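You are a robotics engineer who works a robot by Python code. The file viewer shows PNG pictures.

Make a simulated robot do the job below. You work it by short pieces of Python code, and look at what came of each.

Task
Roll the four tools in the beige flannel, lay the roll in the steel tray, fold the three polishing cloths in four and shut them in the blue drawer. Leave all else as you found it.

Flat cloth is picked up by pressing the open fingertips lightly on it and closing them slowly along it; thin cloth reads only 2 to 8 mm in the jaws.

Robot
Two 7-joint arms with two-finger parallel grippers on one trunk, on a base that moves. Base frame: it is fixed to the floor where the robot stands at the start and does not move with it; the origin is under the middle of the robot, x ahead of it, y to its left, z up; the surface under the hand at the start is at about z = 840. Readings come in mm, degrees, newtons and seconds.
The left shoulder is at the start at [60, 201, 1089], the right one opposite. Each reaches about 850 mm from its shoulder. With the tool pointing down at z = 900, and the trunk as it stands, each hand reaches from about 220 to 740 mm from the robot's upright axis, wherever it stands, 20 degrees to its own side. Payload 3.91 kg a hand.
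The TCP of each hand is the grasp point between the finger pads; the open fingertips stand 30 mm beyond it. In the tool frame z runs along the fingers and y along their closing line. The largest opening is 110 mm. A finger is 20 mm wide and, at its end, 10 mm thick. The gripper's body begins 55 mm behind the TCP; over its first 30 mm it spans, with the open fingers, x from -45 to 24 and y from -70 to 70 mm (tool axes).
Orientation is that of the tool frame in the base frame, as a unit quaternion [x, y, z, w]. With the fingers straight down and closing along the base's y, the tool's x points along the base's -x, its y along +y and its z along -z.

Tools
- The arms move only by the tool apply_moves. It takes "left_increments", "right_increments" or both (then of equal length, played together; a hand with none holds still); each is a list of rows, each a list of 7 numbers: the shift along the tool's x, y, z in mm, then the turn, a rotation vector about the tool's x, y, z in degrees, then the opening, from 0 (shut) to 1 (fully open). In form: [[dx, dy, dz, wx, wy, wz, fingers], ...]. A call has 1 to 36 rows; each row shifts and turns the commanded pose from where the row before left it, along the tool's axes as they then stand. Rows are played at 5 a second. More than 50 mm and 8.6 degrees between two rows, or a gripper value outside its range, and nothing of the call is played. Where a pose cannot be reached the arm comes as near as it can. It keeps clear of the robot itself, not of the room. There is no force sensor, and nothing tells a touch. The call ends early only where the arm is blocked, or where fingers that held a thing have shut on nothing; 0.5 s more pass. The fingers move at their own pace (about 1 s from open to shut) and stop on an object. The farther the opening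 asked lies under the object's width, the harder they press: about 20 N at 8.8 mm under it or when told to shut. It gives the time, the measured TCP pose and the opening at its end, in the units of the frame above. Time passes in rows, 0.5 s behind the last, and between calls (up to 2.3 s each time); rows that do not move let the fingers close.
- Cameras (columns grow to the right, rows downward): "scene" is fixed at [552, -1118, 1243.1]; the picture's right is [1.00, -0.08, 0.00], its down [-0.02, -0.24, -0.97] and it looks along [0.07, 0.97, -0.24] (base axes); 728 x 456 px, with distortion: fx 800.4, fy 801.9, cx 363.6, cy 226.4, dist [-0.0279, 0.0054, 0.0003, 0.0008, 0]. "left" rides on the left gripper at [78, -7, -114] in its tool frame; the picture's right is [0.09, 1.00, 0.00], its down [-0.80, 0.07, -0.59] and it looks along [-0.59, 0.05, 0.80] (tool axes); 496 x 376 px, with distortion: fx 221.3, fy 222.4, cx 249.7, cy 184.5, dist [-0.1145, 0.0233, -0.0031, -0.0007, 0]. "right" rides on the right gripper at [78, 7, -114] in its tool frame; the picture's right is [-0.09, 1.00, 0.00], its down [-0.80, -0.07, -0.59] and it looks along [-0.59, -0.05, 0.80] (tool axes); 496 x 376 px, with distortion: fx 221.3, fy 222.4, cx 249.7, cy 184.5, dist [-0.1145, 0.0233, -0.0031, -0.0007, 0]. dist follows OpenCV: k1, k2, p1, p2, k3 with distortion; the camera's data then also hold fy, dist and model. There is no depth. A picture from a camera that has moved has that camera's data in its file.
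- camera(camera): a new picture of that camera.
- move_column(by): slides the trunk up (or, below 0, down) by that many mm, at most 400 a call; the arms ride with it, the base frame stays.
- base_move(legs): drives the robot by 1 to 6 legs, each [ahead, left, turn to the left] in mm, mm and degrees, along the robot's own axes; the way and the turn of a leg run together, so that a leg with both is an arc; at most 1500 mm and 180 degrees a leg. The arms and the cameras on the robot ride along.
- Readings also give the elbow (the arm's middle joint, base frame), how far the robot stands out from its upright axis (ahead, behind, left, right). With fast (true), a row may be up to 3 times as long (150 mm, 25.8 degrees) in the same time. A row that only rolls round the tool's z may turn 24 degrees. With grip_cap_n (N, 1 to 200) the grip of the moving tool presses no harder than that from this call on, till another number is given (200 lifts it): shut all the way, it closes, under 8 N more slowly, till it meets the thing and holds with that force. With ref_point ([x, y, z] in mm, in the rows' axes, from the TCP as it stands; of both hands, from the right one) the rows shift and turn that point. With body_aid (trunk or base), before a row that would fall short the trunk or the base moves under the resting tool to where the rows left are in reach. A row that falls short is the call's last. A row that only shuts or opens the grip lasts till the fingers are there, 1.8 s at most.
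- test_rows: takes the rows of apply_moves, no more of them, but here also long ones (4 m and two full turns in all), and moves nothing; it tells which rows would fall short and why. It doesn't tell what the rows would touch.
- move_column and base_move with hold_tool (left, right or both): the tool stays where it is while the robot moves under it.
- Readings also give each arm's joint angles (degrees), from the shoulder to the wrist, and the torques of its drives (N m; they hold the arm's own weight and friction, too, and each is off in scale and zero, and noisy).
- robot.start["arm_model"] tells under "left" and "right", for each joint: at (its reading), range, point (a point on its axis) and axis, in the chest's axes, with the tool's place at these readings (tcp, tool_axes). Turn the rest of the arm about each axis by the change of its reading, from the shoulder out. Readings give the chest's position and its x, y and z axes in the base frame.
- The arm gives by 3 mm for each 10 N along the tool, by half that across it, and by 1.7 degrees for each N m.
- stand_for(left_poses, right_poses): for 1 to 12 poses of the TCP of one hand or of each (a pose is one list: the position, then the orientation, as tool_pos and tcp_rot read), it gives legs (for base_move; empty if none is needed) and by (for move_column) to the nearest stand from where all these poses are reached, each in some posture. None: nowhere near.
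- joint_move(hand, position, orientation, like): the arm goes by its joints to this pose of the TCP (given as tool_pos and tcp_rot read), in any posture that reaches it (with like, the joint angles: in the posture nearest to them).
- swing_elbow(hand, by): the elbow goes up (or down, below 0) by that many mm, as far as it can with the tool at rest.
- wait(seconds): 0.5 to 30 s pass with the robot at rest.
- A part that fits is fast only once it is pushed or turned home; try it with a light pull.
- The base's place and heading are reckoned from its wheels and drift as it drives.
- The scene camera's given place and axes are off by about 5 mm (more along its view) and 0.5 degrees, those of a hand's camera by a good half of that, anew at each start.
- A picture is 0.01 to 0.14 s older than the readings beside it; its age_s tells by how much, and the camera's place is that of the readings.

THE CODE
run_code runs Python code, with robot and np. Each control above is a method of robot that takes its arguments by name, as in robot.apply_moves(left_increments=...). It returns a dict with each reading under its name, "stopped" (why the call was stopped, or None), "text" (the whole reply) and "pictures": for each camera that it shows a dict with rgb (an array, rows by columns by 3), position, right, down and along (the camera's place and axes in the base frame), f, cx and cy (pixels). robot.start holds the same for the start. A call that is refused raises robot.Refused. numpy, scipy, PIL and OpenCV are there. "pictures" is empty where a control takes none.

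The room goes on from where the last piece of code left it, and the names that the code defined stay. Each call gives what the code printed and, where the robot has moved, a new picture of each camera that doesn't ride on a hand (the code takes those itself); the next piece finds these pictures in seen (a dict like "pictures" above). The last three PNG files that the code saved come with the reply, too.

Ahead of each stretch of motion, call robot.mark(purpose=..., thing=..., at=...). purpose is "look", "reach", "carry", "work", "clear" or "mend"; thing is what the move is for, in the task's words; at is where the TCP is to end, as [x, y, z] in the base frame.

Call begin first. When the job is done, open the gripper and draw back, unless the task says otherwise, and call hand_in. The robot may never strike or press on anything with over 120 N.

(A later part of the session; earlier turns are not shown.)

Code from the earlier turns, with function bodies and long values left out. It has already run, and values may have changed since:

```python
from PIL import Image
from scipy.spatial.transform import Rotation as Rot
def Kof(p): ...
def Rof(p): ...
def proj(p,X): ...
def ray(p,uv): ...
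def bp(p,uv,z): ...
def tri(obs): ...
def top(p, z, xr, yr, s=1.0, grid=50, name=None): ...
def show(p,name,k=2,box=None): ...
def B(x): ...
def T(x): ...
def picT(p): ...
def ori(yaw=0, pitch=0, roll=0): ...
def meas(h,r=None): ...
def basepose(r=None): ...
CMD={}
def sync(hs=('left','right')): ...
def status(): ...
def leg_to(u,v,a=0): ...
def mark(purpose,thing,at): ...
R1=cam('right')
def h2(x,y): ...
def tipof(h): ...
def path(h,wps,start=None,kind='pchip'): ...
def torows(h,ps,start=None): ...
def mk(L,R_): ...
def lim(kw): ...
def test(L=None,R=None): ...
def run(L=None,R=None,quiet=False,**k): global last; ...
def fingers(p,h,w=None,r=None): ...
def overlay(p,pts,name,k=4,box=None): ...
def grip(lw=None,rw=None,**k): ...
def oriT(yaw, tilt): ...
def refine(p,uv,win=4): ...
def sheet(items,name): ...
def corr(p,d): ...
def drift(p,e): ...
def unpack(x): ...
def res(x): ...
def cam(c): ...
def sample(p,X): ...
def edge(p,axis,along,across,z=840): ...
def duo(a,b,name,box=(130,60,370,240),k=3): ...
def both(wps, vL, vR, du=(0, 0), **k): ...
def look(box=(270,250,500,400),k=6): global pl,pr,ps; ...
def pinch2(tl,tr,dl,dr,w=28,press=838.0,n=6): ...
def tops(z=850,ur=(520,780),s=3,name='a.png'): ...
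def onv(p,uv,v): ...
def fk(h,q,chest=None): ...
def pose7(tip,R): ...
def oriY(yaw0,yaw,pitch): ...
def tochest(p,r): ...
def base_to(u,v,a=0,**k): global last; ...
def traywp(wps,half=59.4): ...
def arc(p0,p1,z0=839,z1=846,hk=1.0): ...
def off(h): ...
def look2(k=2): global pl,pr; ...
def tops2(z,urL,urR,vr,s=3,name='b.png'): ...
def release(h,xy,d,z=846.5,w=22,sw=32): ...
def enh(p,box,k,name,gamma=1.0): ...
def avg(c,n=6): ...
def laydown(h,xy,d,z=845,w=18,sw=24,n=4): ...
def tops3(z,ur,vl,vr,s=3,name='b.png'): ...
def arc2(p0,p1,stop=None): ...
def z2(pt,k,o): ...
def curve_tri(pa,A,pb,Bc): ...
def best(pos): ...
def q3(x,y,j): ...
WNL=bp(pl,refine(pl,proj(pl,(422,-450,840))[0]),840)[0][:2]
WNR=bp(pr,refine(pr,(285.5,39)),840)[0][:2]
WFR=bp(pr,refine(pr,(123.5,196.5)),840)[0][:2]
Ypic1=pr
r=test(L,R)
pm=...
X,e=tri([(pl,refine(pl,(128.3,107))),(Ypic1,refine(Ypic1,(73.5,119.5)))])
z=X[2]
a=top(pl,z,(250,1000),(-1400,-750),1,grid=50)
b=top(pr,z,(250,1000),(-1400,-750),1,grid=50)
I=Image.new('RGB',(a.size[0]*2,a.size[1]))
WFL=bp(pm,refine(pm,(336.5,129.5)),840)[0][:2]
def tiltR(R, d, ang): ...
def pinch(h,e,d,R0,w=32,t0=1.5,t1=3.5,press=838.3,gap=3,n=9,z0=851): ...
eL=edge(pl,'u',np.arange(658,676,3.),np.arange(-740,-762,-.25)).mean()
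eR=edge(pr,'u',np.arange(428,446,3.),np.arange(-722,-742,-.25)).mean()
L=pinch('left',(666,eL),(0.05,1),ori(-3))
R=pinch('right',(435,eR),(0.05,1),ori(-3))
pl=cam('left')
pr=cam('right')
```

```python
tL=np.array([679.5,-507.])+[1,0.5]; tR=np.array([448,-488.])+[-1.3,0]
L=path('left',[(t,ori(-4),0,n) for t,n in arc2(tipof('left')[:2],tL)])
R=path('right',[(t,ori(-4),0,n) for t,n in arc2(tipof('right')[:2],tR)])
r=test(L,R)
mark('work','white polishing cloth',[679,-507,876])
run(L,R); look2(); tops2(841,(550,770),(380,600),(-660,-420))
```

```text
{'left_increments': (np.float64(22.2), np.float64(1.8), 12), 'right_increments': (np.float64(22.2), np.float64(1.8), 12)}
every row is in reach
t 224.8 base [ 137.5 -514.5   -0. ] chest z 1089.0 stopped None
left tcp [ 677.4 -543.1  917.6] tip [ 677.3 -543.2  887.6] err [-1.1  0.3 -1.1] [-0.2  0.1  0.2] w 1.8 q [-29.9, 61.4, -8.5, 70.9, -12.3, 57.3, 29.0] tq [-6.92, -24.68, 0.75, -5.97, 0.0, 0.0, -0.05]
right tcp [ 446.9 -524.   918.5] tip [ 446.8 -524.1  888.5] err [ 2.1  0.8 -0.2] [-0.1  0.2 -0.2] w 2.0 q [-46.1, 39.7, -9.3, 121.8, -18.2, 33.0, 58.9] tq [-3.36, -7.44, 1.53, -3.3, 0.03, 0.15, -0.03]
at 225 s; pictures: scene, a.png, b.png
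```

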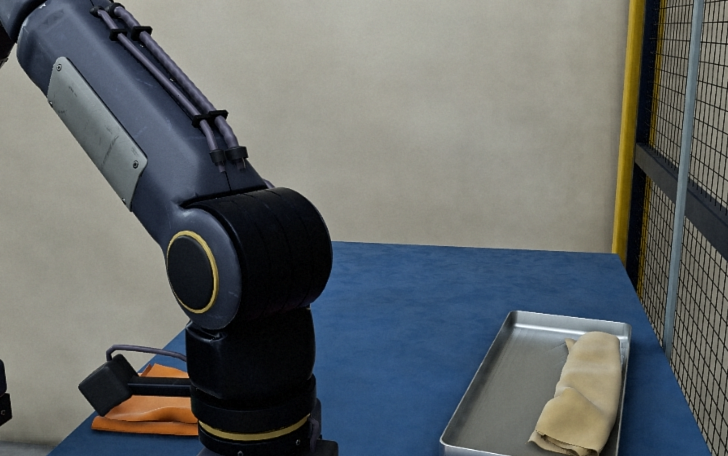

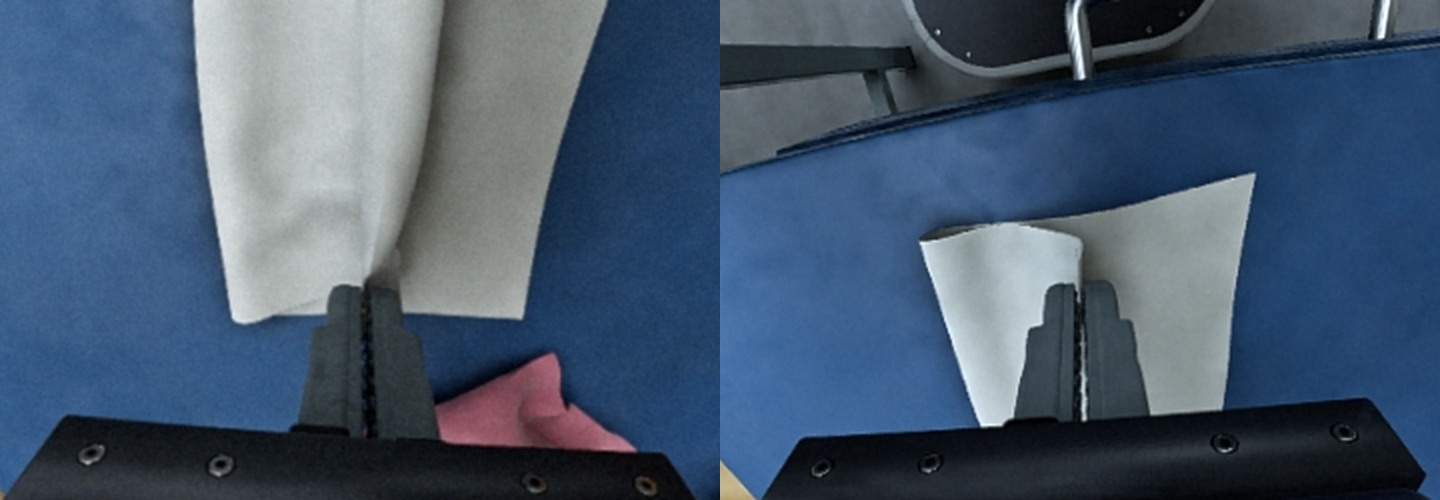

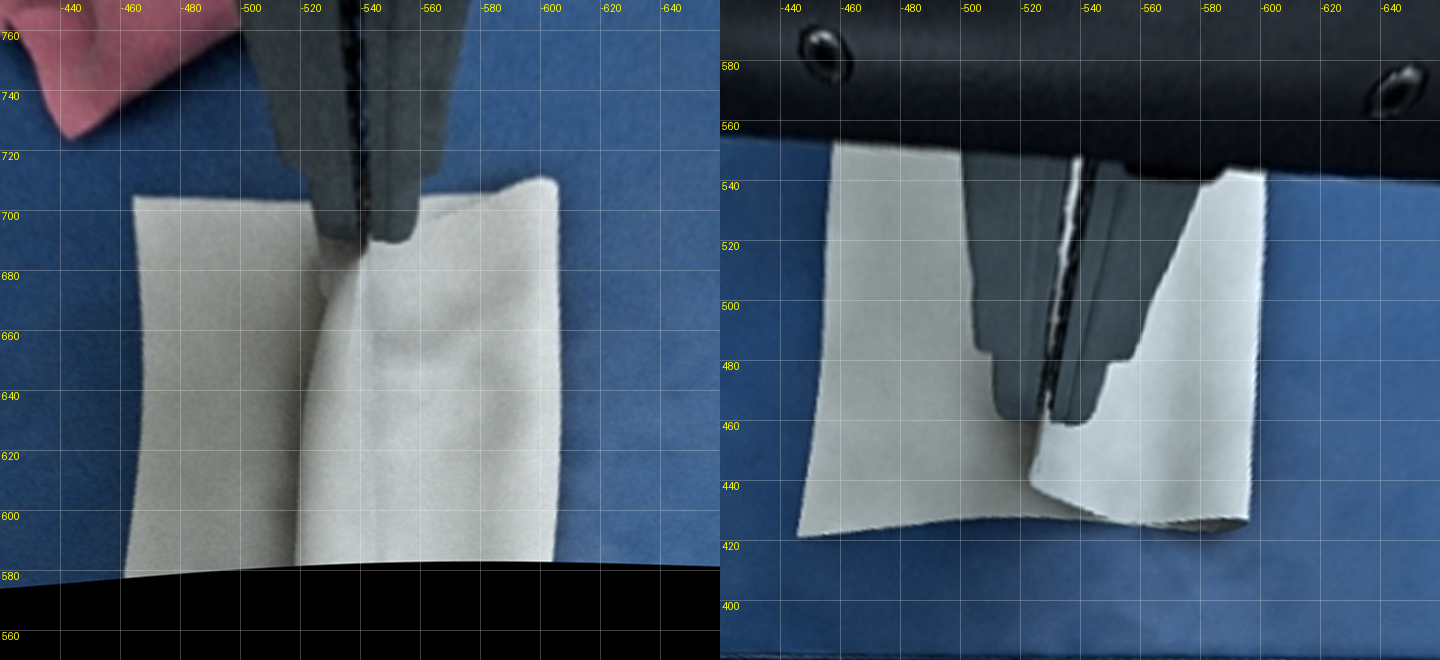

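```python
L=laydown('left',np.array([680,-496.5])+off('left'),(0.05,1),z=845.5,w=22,sw=34); R=laydown('right',np.array([449,-479])+off('right'),(0.05,1),z=845,w=22,sw=34)
run(L,R); look2(); tops2(841,(550,770),(380,600),(-640,-400))
```

```text
t 234.8 base [ 137.5 -514.5   -0. ] chest z 1089.0 stopped None
left tcp [ 681.9 -457.7  904.1] tip [ 681.7 -457.9  874.1] err [-1.1  1.1 -1.4] [-0.4  0.4  0.2] w 29.8 q [-21.9, 56.2, -9.6, 78.5, -13.7, 52.3, 21.5] tq [-6.66, -24.37, 0.7, -5.16, -0.02, 0.01, -0.03]
right tcp [ 451.4 -440.9  905. ] tip [ 451.3 -441.1  875. ] err [ 2.6  1.  -0. ] [-0.5  0.2 -0.2] w 29.8 q [-52.3, 50.3, -6.7, 109.5, -14.4, 36.6, 64.2] tq [-3.93, -9.48, 1.48, -3.41, 0.04, 0.0, 0.0]
at 235 s; pictures: scene, a.png, b.png
```

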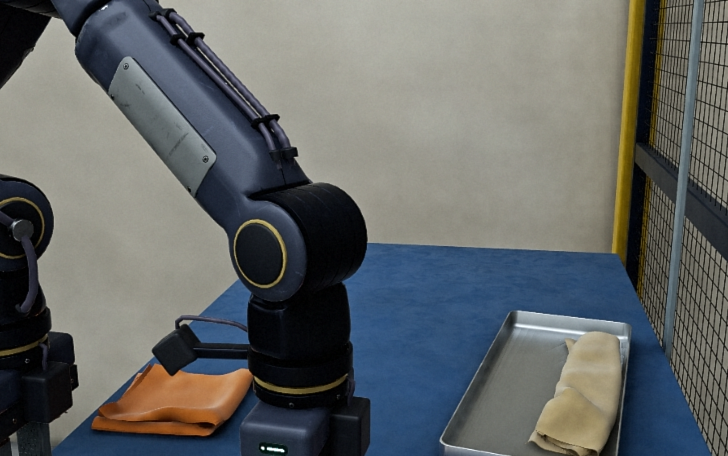

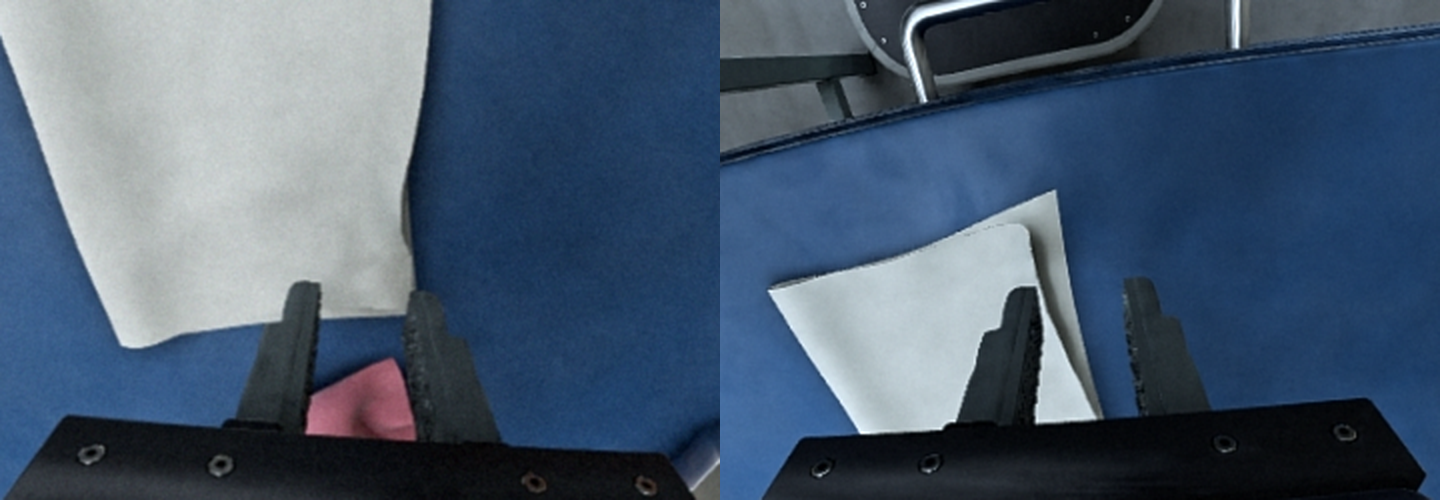

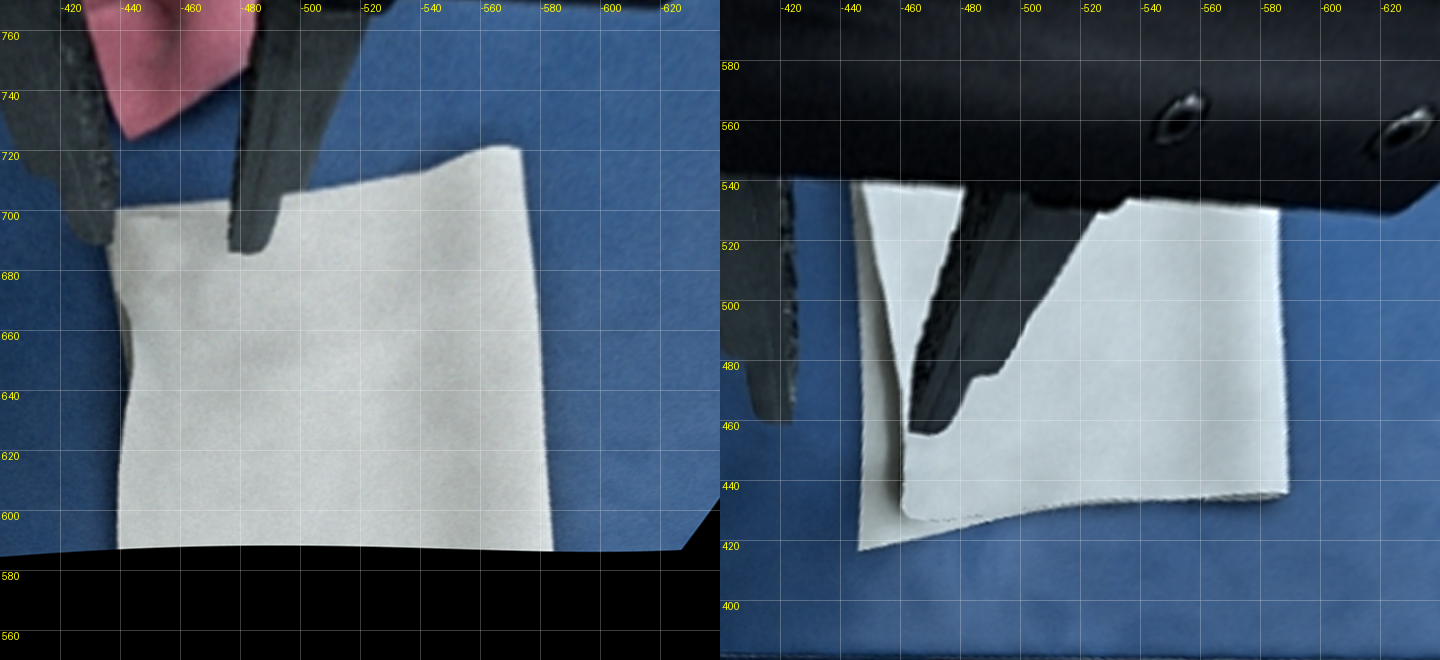

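```python
y0=5.7; dE=np.array([np.sin(np.radians(y0)),-np.cos(np.radians(y0))]); nE=np.array([np.cos(np.radians(y0)),np.sin(np.radians(y0))])
A=np.array([700,-437.])
for sp in (102,105,108):
    eLp=A+(124-sp)*dE; eRp=A+124*dE
    L=path('left',[((684,-452,886),ori(-24),36,3),((686,-452,888),ori(-62),36,5),((*(eLp-15*nE),880),ori(-90+y0),36,5)])
    R=path('right',[((474,-505,893),ori(18),36,3),((598,-590,900),ori(60),36,5),((*(eRp-15*nE),880),ori(90+y0),36,5)])
    L2=path('left',[((*(eLp-15*nE),838),None,None,2)]+[(t,None,None,n//2+1) for t,n in arc(eLp-32*nE,(455,-467))],start=L[-1])
    R2=path('right',[((*(eRp-15*nE),838),None,None,2)]+[(t,None,None,n//2+1) for t,n in arc(eRp-32*nE,np.array([455,-467])+sp*dE)],start=R[-1])
    r=test(L+L2,R+R2)
    if 'every row' in r['text']: break
print(sp)
```

```text
{'left_increments': (np.float64(30.6), np.float64(7.6), 29), 'right_increments': (np.float64(35.2), np.float64(8.4), 29)}
every row is in reach
102
at 235 s; pictures: scene
```

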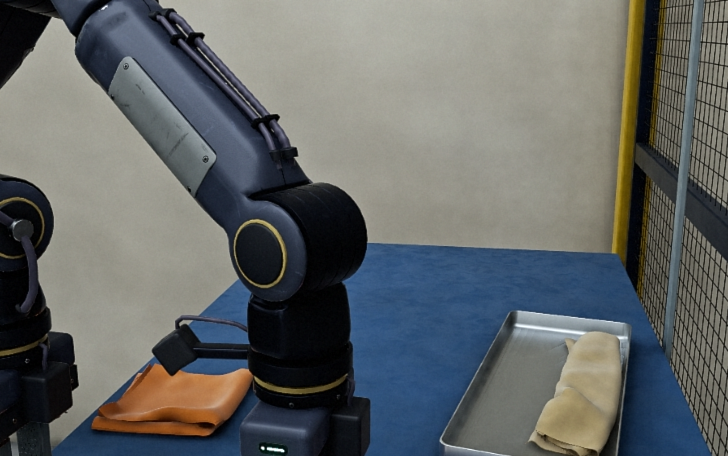

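```python
for s2 in (98,92,85,60):
    L_=path('left',[((684,-452,886),ori(-24),36,3),((686,-452,888),ori(-62),36,5),((*(A+(124-s2)*dE-15*nE),880),ori(-90+y0),36,5)])
    print(s2); r=test(L_,R)
```

```text
98
{'left_increments': (np.float64(5.6), np.float64(7.6), 13), 'right_increments': (np.float64(35.2), np.float64(8.4), 13)}
every row is in reach
92
{'left_increments': (np.float64(6.0), np.float64(7.6), 13), 'right_increments': (np.float64(35.2), np.float64(8.4), 13)}
every row is in reach
85
{'left_increments': (np.float64(7.9), np.float64(7.6), 13), 'right_increments': (np.float64(35.2), np.float64(8.4), 13)}
every row is in reach
60
{'left_increments': (np.float64(15.1), np.float64(7.6), 13), 'right_increments': (np.float64(35.2), np.float64(8.4), 13)}
left hand would fall short: row 13 (row 13: the arm would meet the other arm; short by 12.0 mm and 4.0 degrees; another posture of the arm reaches the last pose; with body_aid the robot looks for a place from which the rows are in reach)
right hand would fall short: row 13 (row 13: the arm would meet the other arm; short by 12.0 mm and 4.0 degrees; another posture of the arm reaches the last pose; with body_aid the robot looks for a place from which the rows are in reach)
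at 235 s; pictures: scene
```

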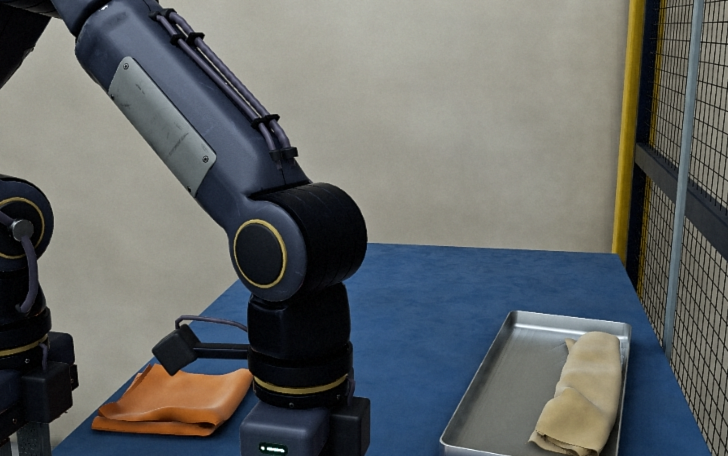

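```python
mark('reach','white polishing cloth',[688,-460,910])
run(L,R); look2(); tops3(841,(390,760),(-590,-380),(-640,-430))
```

```text
t 237.8 base [ 137.5 -514.5   -0. ] chest z 1089.0 stopped None
left tcp [ 686.7 -460.1  908.8] tip [ 686.5 -460.1  878.8] err [-0.5  0.3 -1.2] [-0.1  0.5  0.2] w 35.8 q [-11.7, 56.3, 8.0, 77.1, -30.9, 57.3, -48.1] tq [-6.73, -25.14, 1.92, -4.99, -0.02, -0.1, -0.04]
right tcp [ 700.3 -562.4  910. ] tip [ 700.2 -562.6  880. ] err [ 2.9 -0.6 -0. ] [-0.4  0.3 -0.2] w 35.8 q [-9.2, 59.5, 14.6, 72.3, -37.0, 61.6, -56.5] tq [-6.4, -13.02, 3.61, -4.61, -0.11, 0.08, -0.05]
at 238 s; pictures: scene, a.png, b.png
```

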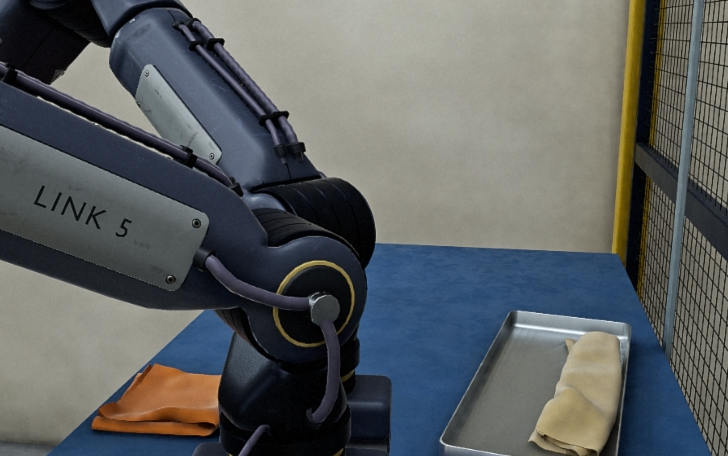

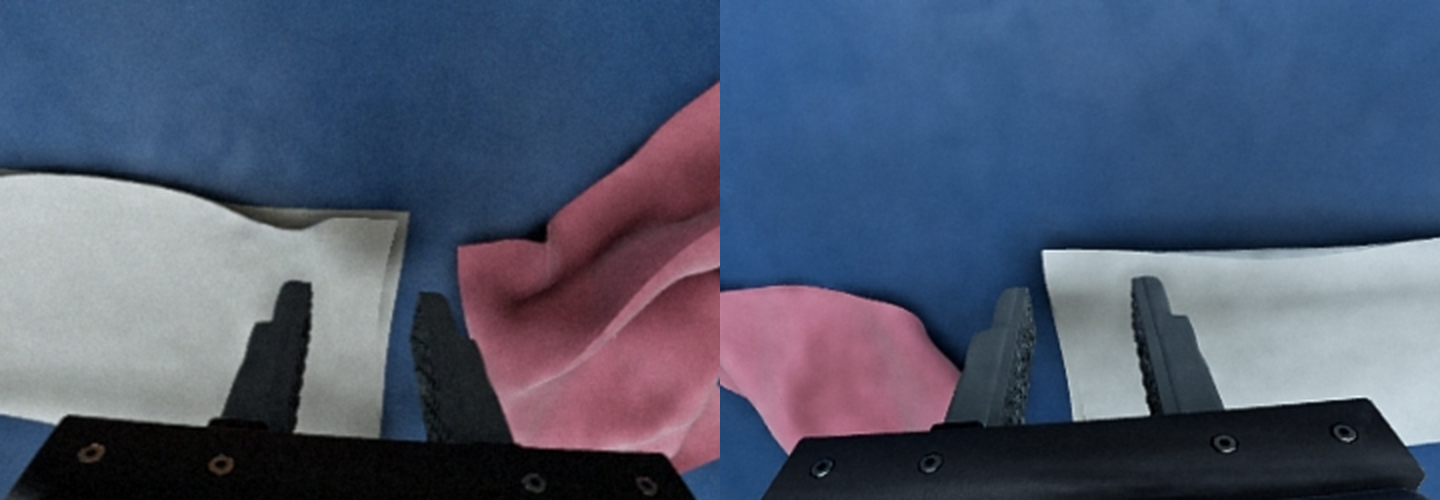

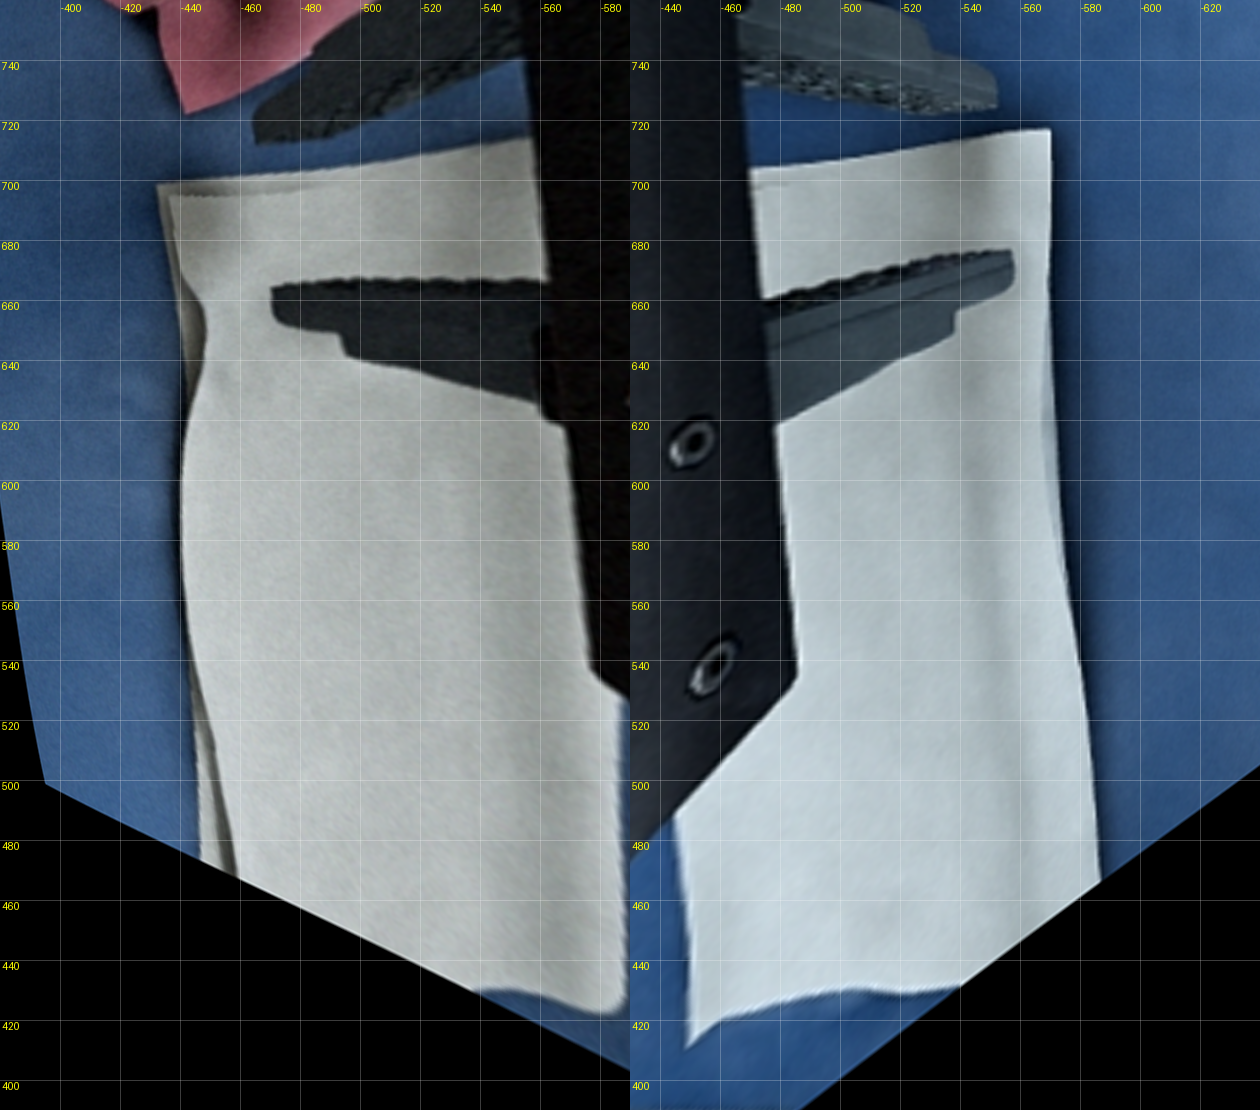

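```python
L=pinch('left',(701.5,-459),-nE,ori(-90+y0),w=40,t0=3,t1=7,n=11); R=pinch('right',(716,-560),-nE,ori(90+y0),w=33,t0=1.5,t1=4,n=11)
run(L,R)
pl=cam('left');pr=cam('right'); duo(pl,pr,'c.png',box=(170,70,330,200),k=4)
```

```text
t 241.9 base [ 137.5 -514.5   -0. ] chest z 1089.0 stopped None
left tcp [ 669.3 -463.4  872. ] tip [ 665.8 -464.1  842.2] err [ 0.5 -0.8  2.1] [-0.6 -0.2  0.3] w 8.8 q [-9.4, 61.1, 9.1, 75.7, -28.5, 58.9, -49.8] tq [-4.94, -19.32, 0.7, -2.37, -0.1, 0.64, -0.07]
right tcp [ 687.6 -561.9  871.2] tip [ 685.6 -562.1  841.3] err [2.3 0.3 2.4] [ 0.  -0.3 -0.4] w 3.0 q [-8.1, 63.6, 14.0, 72.3, -36.4, 60.4, -56.6] tq [-5.09, -11.83, 2.26, -3.6, -0.43, 0.51, -0.04]
at 242 s; pictures: scene, c.png
```

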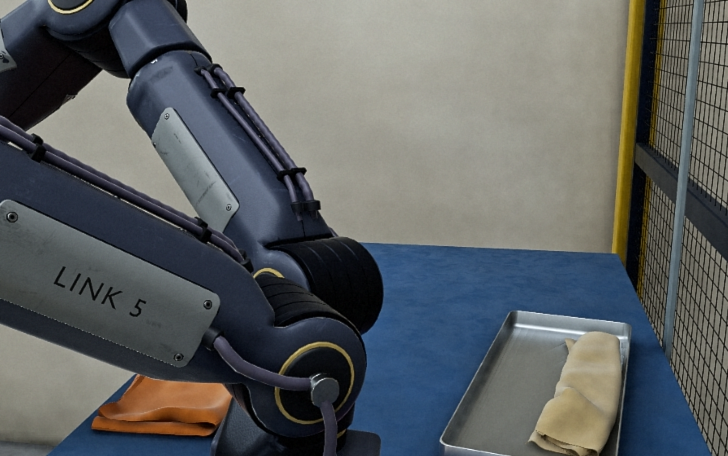

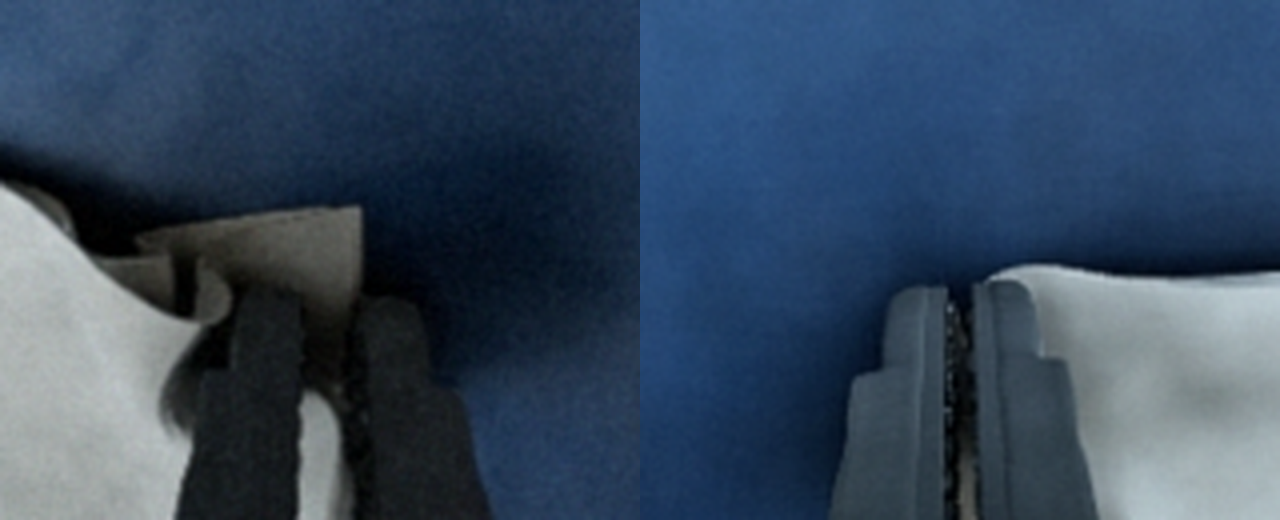

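```python
pl=avg('left',6);pr=avg('right',6)
enh(pl,(110,70,330,225),6,'a.png',0.8); enh(pr,(170,90,420,215),5,'b.png',0.9)
```

```text
at 242 s; pictures: a.png, b.png
```

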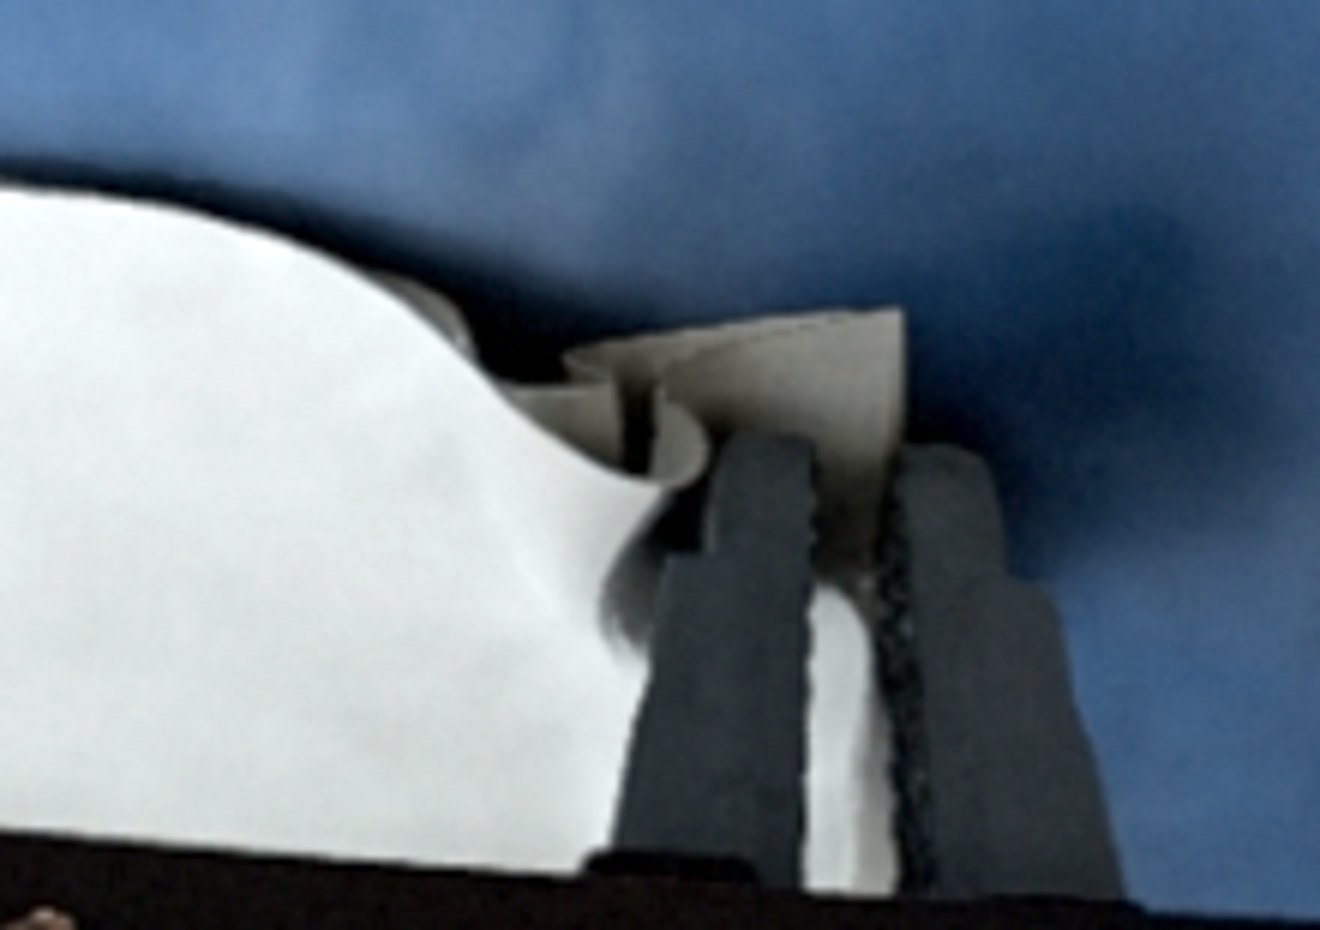

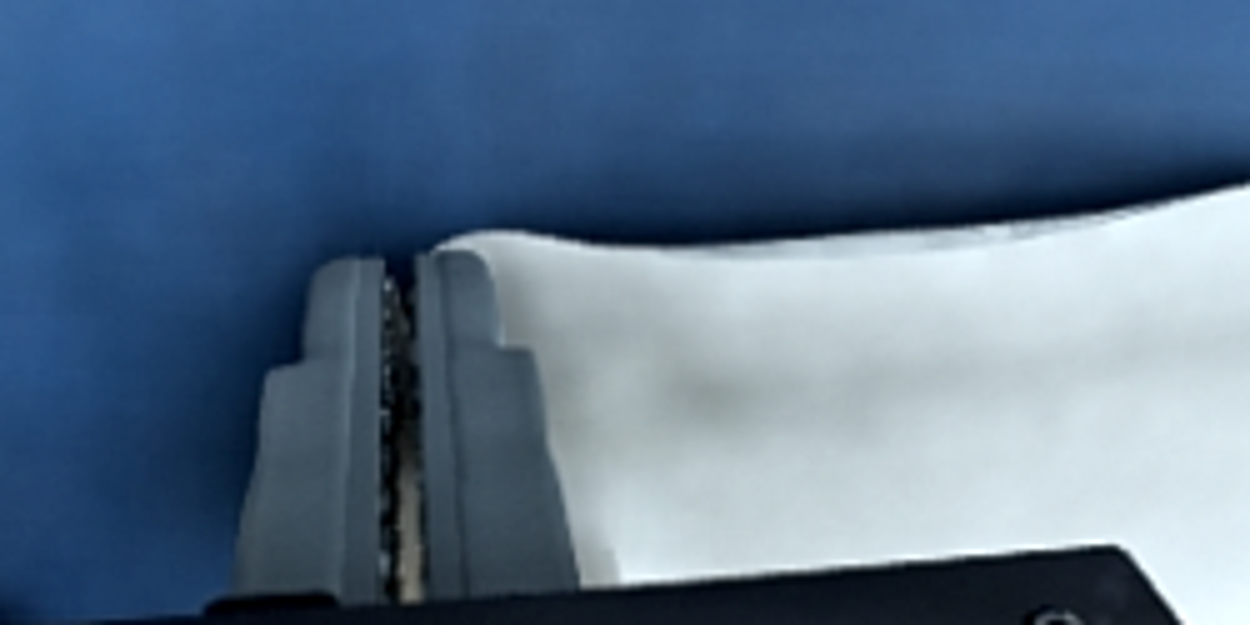

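```python
status()
pl=cam('left'); pr=cam('right')
duo(pl,pr,'a.png',None,2) if False else None
```

```text
t 241.9 base [ 137.5 -514.5   -0. ] chest z 1089.0 stopped None
left tcp [ 669.3 -463.4  872. ] tip [ 665.8 -464.1  842.2] err [ 0.5 -0.8  2.1] [-0.6 -0.2  0.3] w 8.8 q [-9.4, 61.1, 9.1, 75.7, -28.5, 58.9, -49.8] tq [-4.94, -19.32, 0.7, -2.37, -0.1, 0.64, -0.07]
right tcp [ 687.6 -561.9  871.2] tip [ 685.6 -562.1  841.3] err [2.3 0.3 2.4] [ 0.  -0.3 -0.4] w 3.0 q [-8.1, 63.6, 14.0, 72.3, -36.4, 60.4, -56.6] tq [-5.09, -11.83, 2.26, -3.6, -0.43, 0.51, -0.04]
at 242 s; pictures: none, as the robot has not moved
```

```python
pl=avg('left');pr=avg('right')
duo(pl,pr,'a.png',box=(0,0,496,376),k=2)
enh(pl,(170,70,330,200),7,'b.png',1.5)
enh(pr,(170,70,330,200),7,'c.png',1.5)
```

```text
at 242 s; pictures: a.png, b.png, c.png
```

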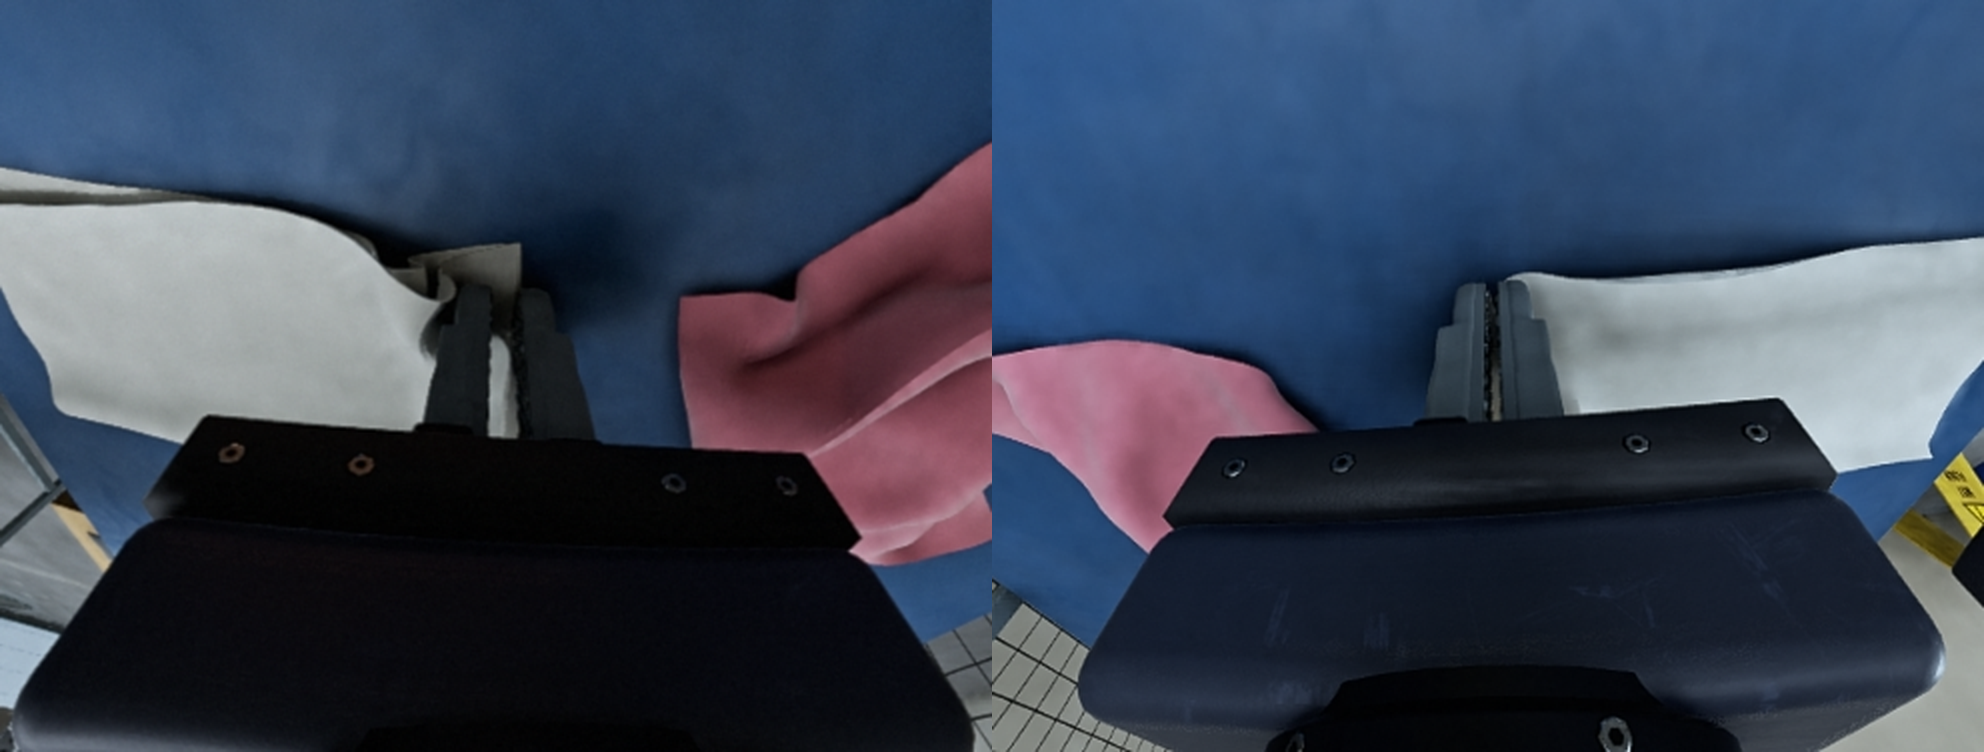

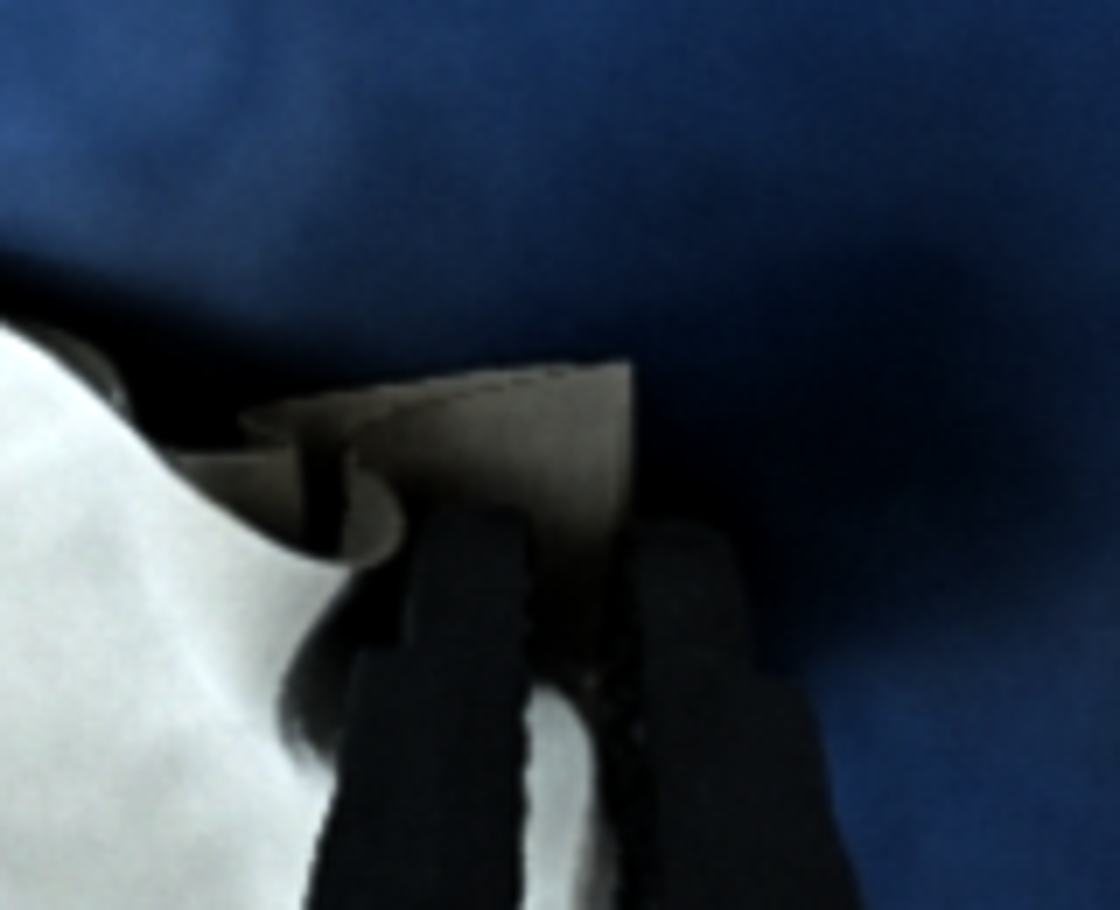

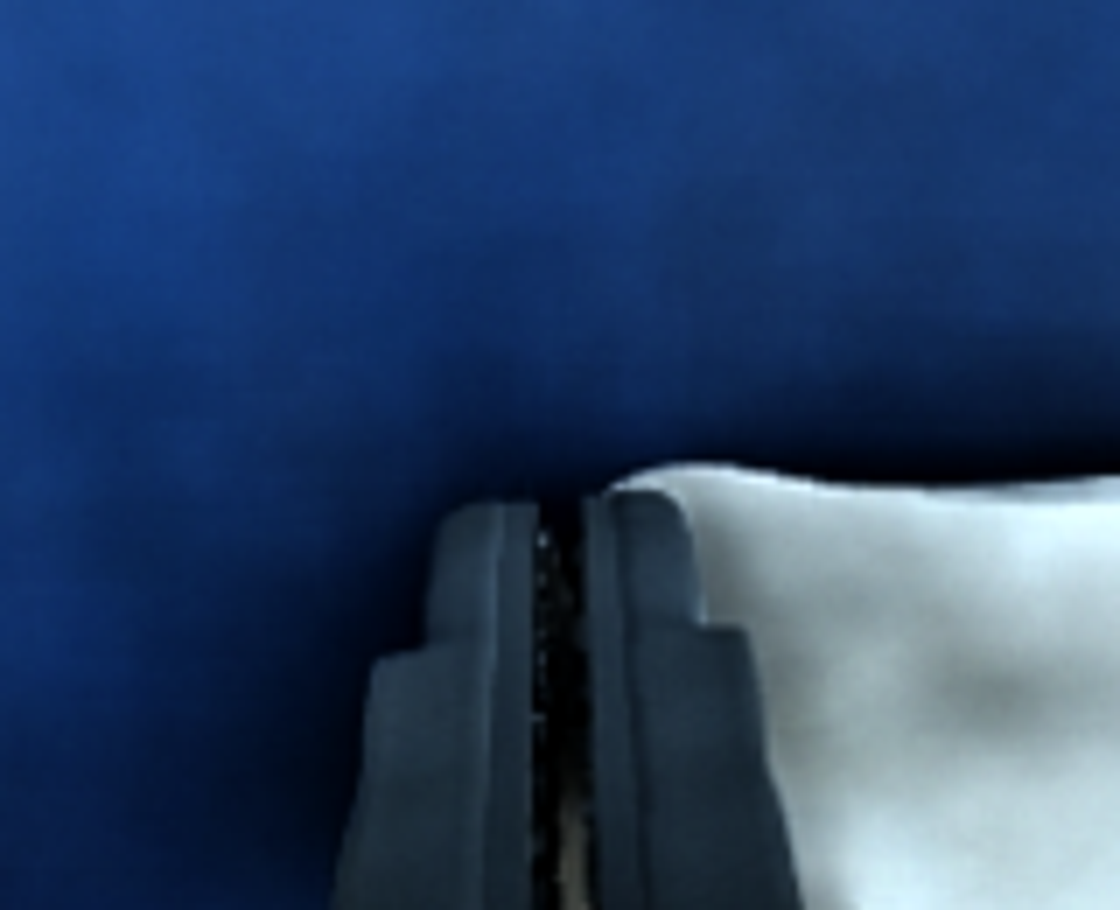

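```python
mark('work','white polishing cloth',(678,-463,895))
L=path('left',[((667,-464,846),None,0,2),((676,-463,864),ori(-84.3),0,3),(None,None,0,1)])
run(L,None)
pl=avg('left',3);pr=avg('right',3)
duo(pl,pr,'a.png',box=(0,0,496,376),k=2)
enh(pl,(150,70,330,220),6,'b.png',1.0)
```

```text
t 243.6 base [ 137.5 -514.5   -0. ] chest z 1089.0 stopped None
left tcp [ 675.4 -462.7  893.1] tip [ 675.3 -462.9  863.1] err [-0.6  0.3 -0.9] [-0.4  0.3 -0. ] w 1.8 q [-11.9, 56.7, 7.4, 80.2, -31.5, 53.8, -46.6] tq [-6.69, -24.86, 2.02, -5.33, 0.0, 0.17, -0.13]
right tcp [ 687.7 -562.5  871.2] tip [ 685.8 -562.7  841.3] err [ 2.4 -0.3  2.4] [ 0.  -0.3 -0.4] w 3.0 q [-8.1, 63.5, 14.0, 72.3, -36.4, 60.5, -56.6] tq [-5.74, -11.65, 2.67, -3.45, -0.2, 0.22, -0.03]
at 244 s; pictures: scene, a.png, b.png
```

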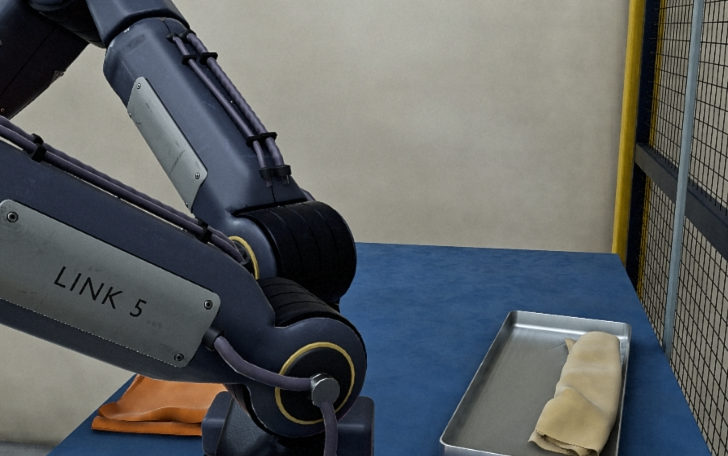

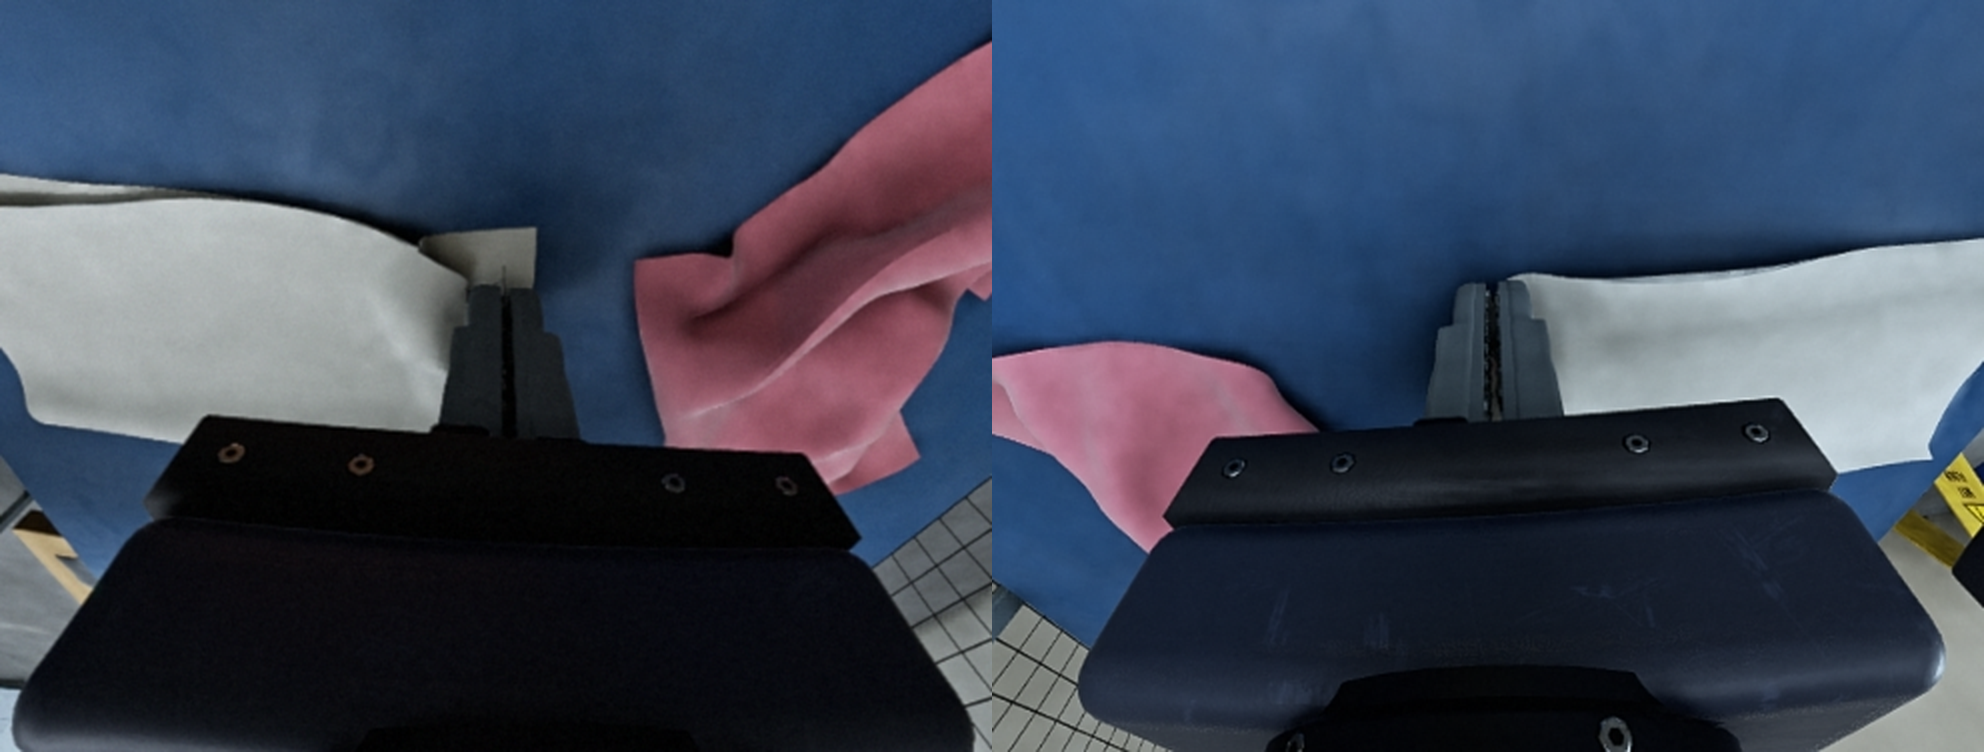

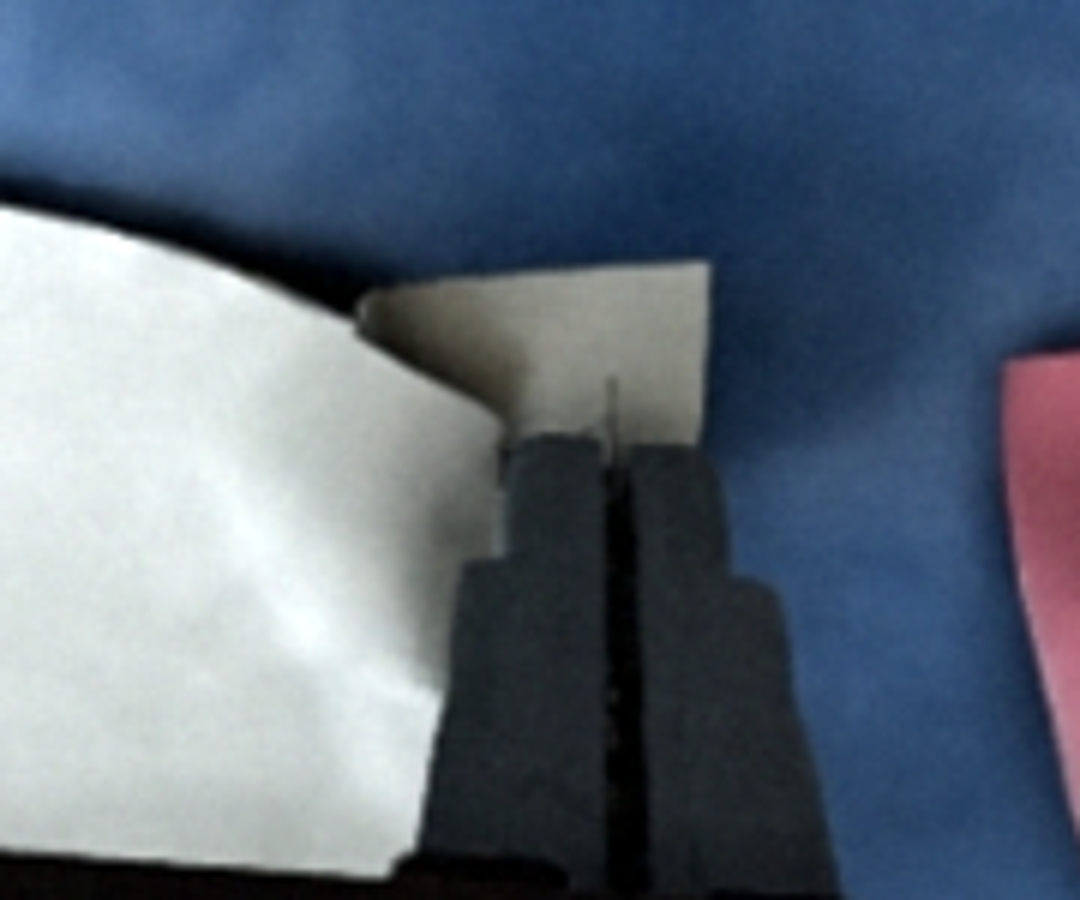

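```python
pl=avg('left',8)
enh(pl,(180,90,290,180),10,'a.png',0.7)
top(pl,842,(560,730),(-520,-400),6,grid=10,name='b.png')
for uv in [(150+709/6,70+262/6),(150+365/6,70+295/6),(150+357/6,70+325/6),(150+500/6,70+415/6),(150+610/6,70+378/6)]:
    print(uv,[bp(pl,uv,z).round(0) for z in (841,848,855,863)])
print(pl['position'] if 'position' in pl else pl.keys())
```

```text
(268.1666666666667, 113.66666666666666) [array([[ 682., -437.,  841.]]), array([[ 681., -435.,  848.]]), array([[ 680., -433.,  855.]]), array([[ 679., -430.,  863.]])]
(210.83333333333334, 119.16666666666666) [array([[ 641., -450.,  841.]]), array([[ 641., -447.,  848.]]), array([[ 642., -444.,  855.]]), array([[ 643., -441.,  863.]])]
(209.5, 124.16666666666666) [array([[ 640., -454.,  841.]]), array([[ 641., -451.,  848.]]), array([[ 642., -448.,  855.]]), array([[ 643., -444.,  863.]])]
(233.33333333333331, 139.16666666666669) [array([[ 660., -463.,  841.]]), array([[ 660., -459.,  848.]]), array([[ 660., -456.,  855.]]), array([[ 660., -452.,  863.]])]
(251.66666666666669, 133.0) [array([[ 673., -455.,  841.]]), array([[ 672., -452.,  848.]]), array([[ 672., -449.,  855.]]), array([[ 671., -445.,  863.]])]
[ 658.4 -385.4 1002.1]
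at 244 s; pictures: a.png, b.png
```

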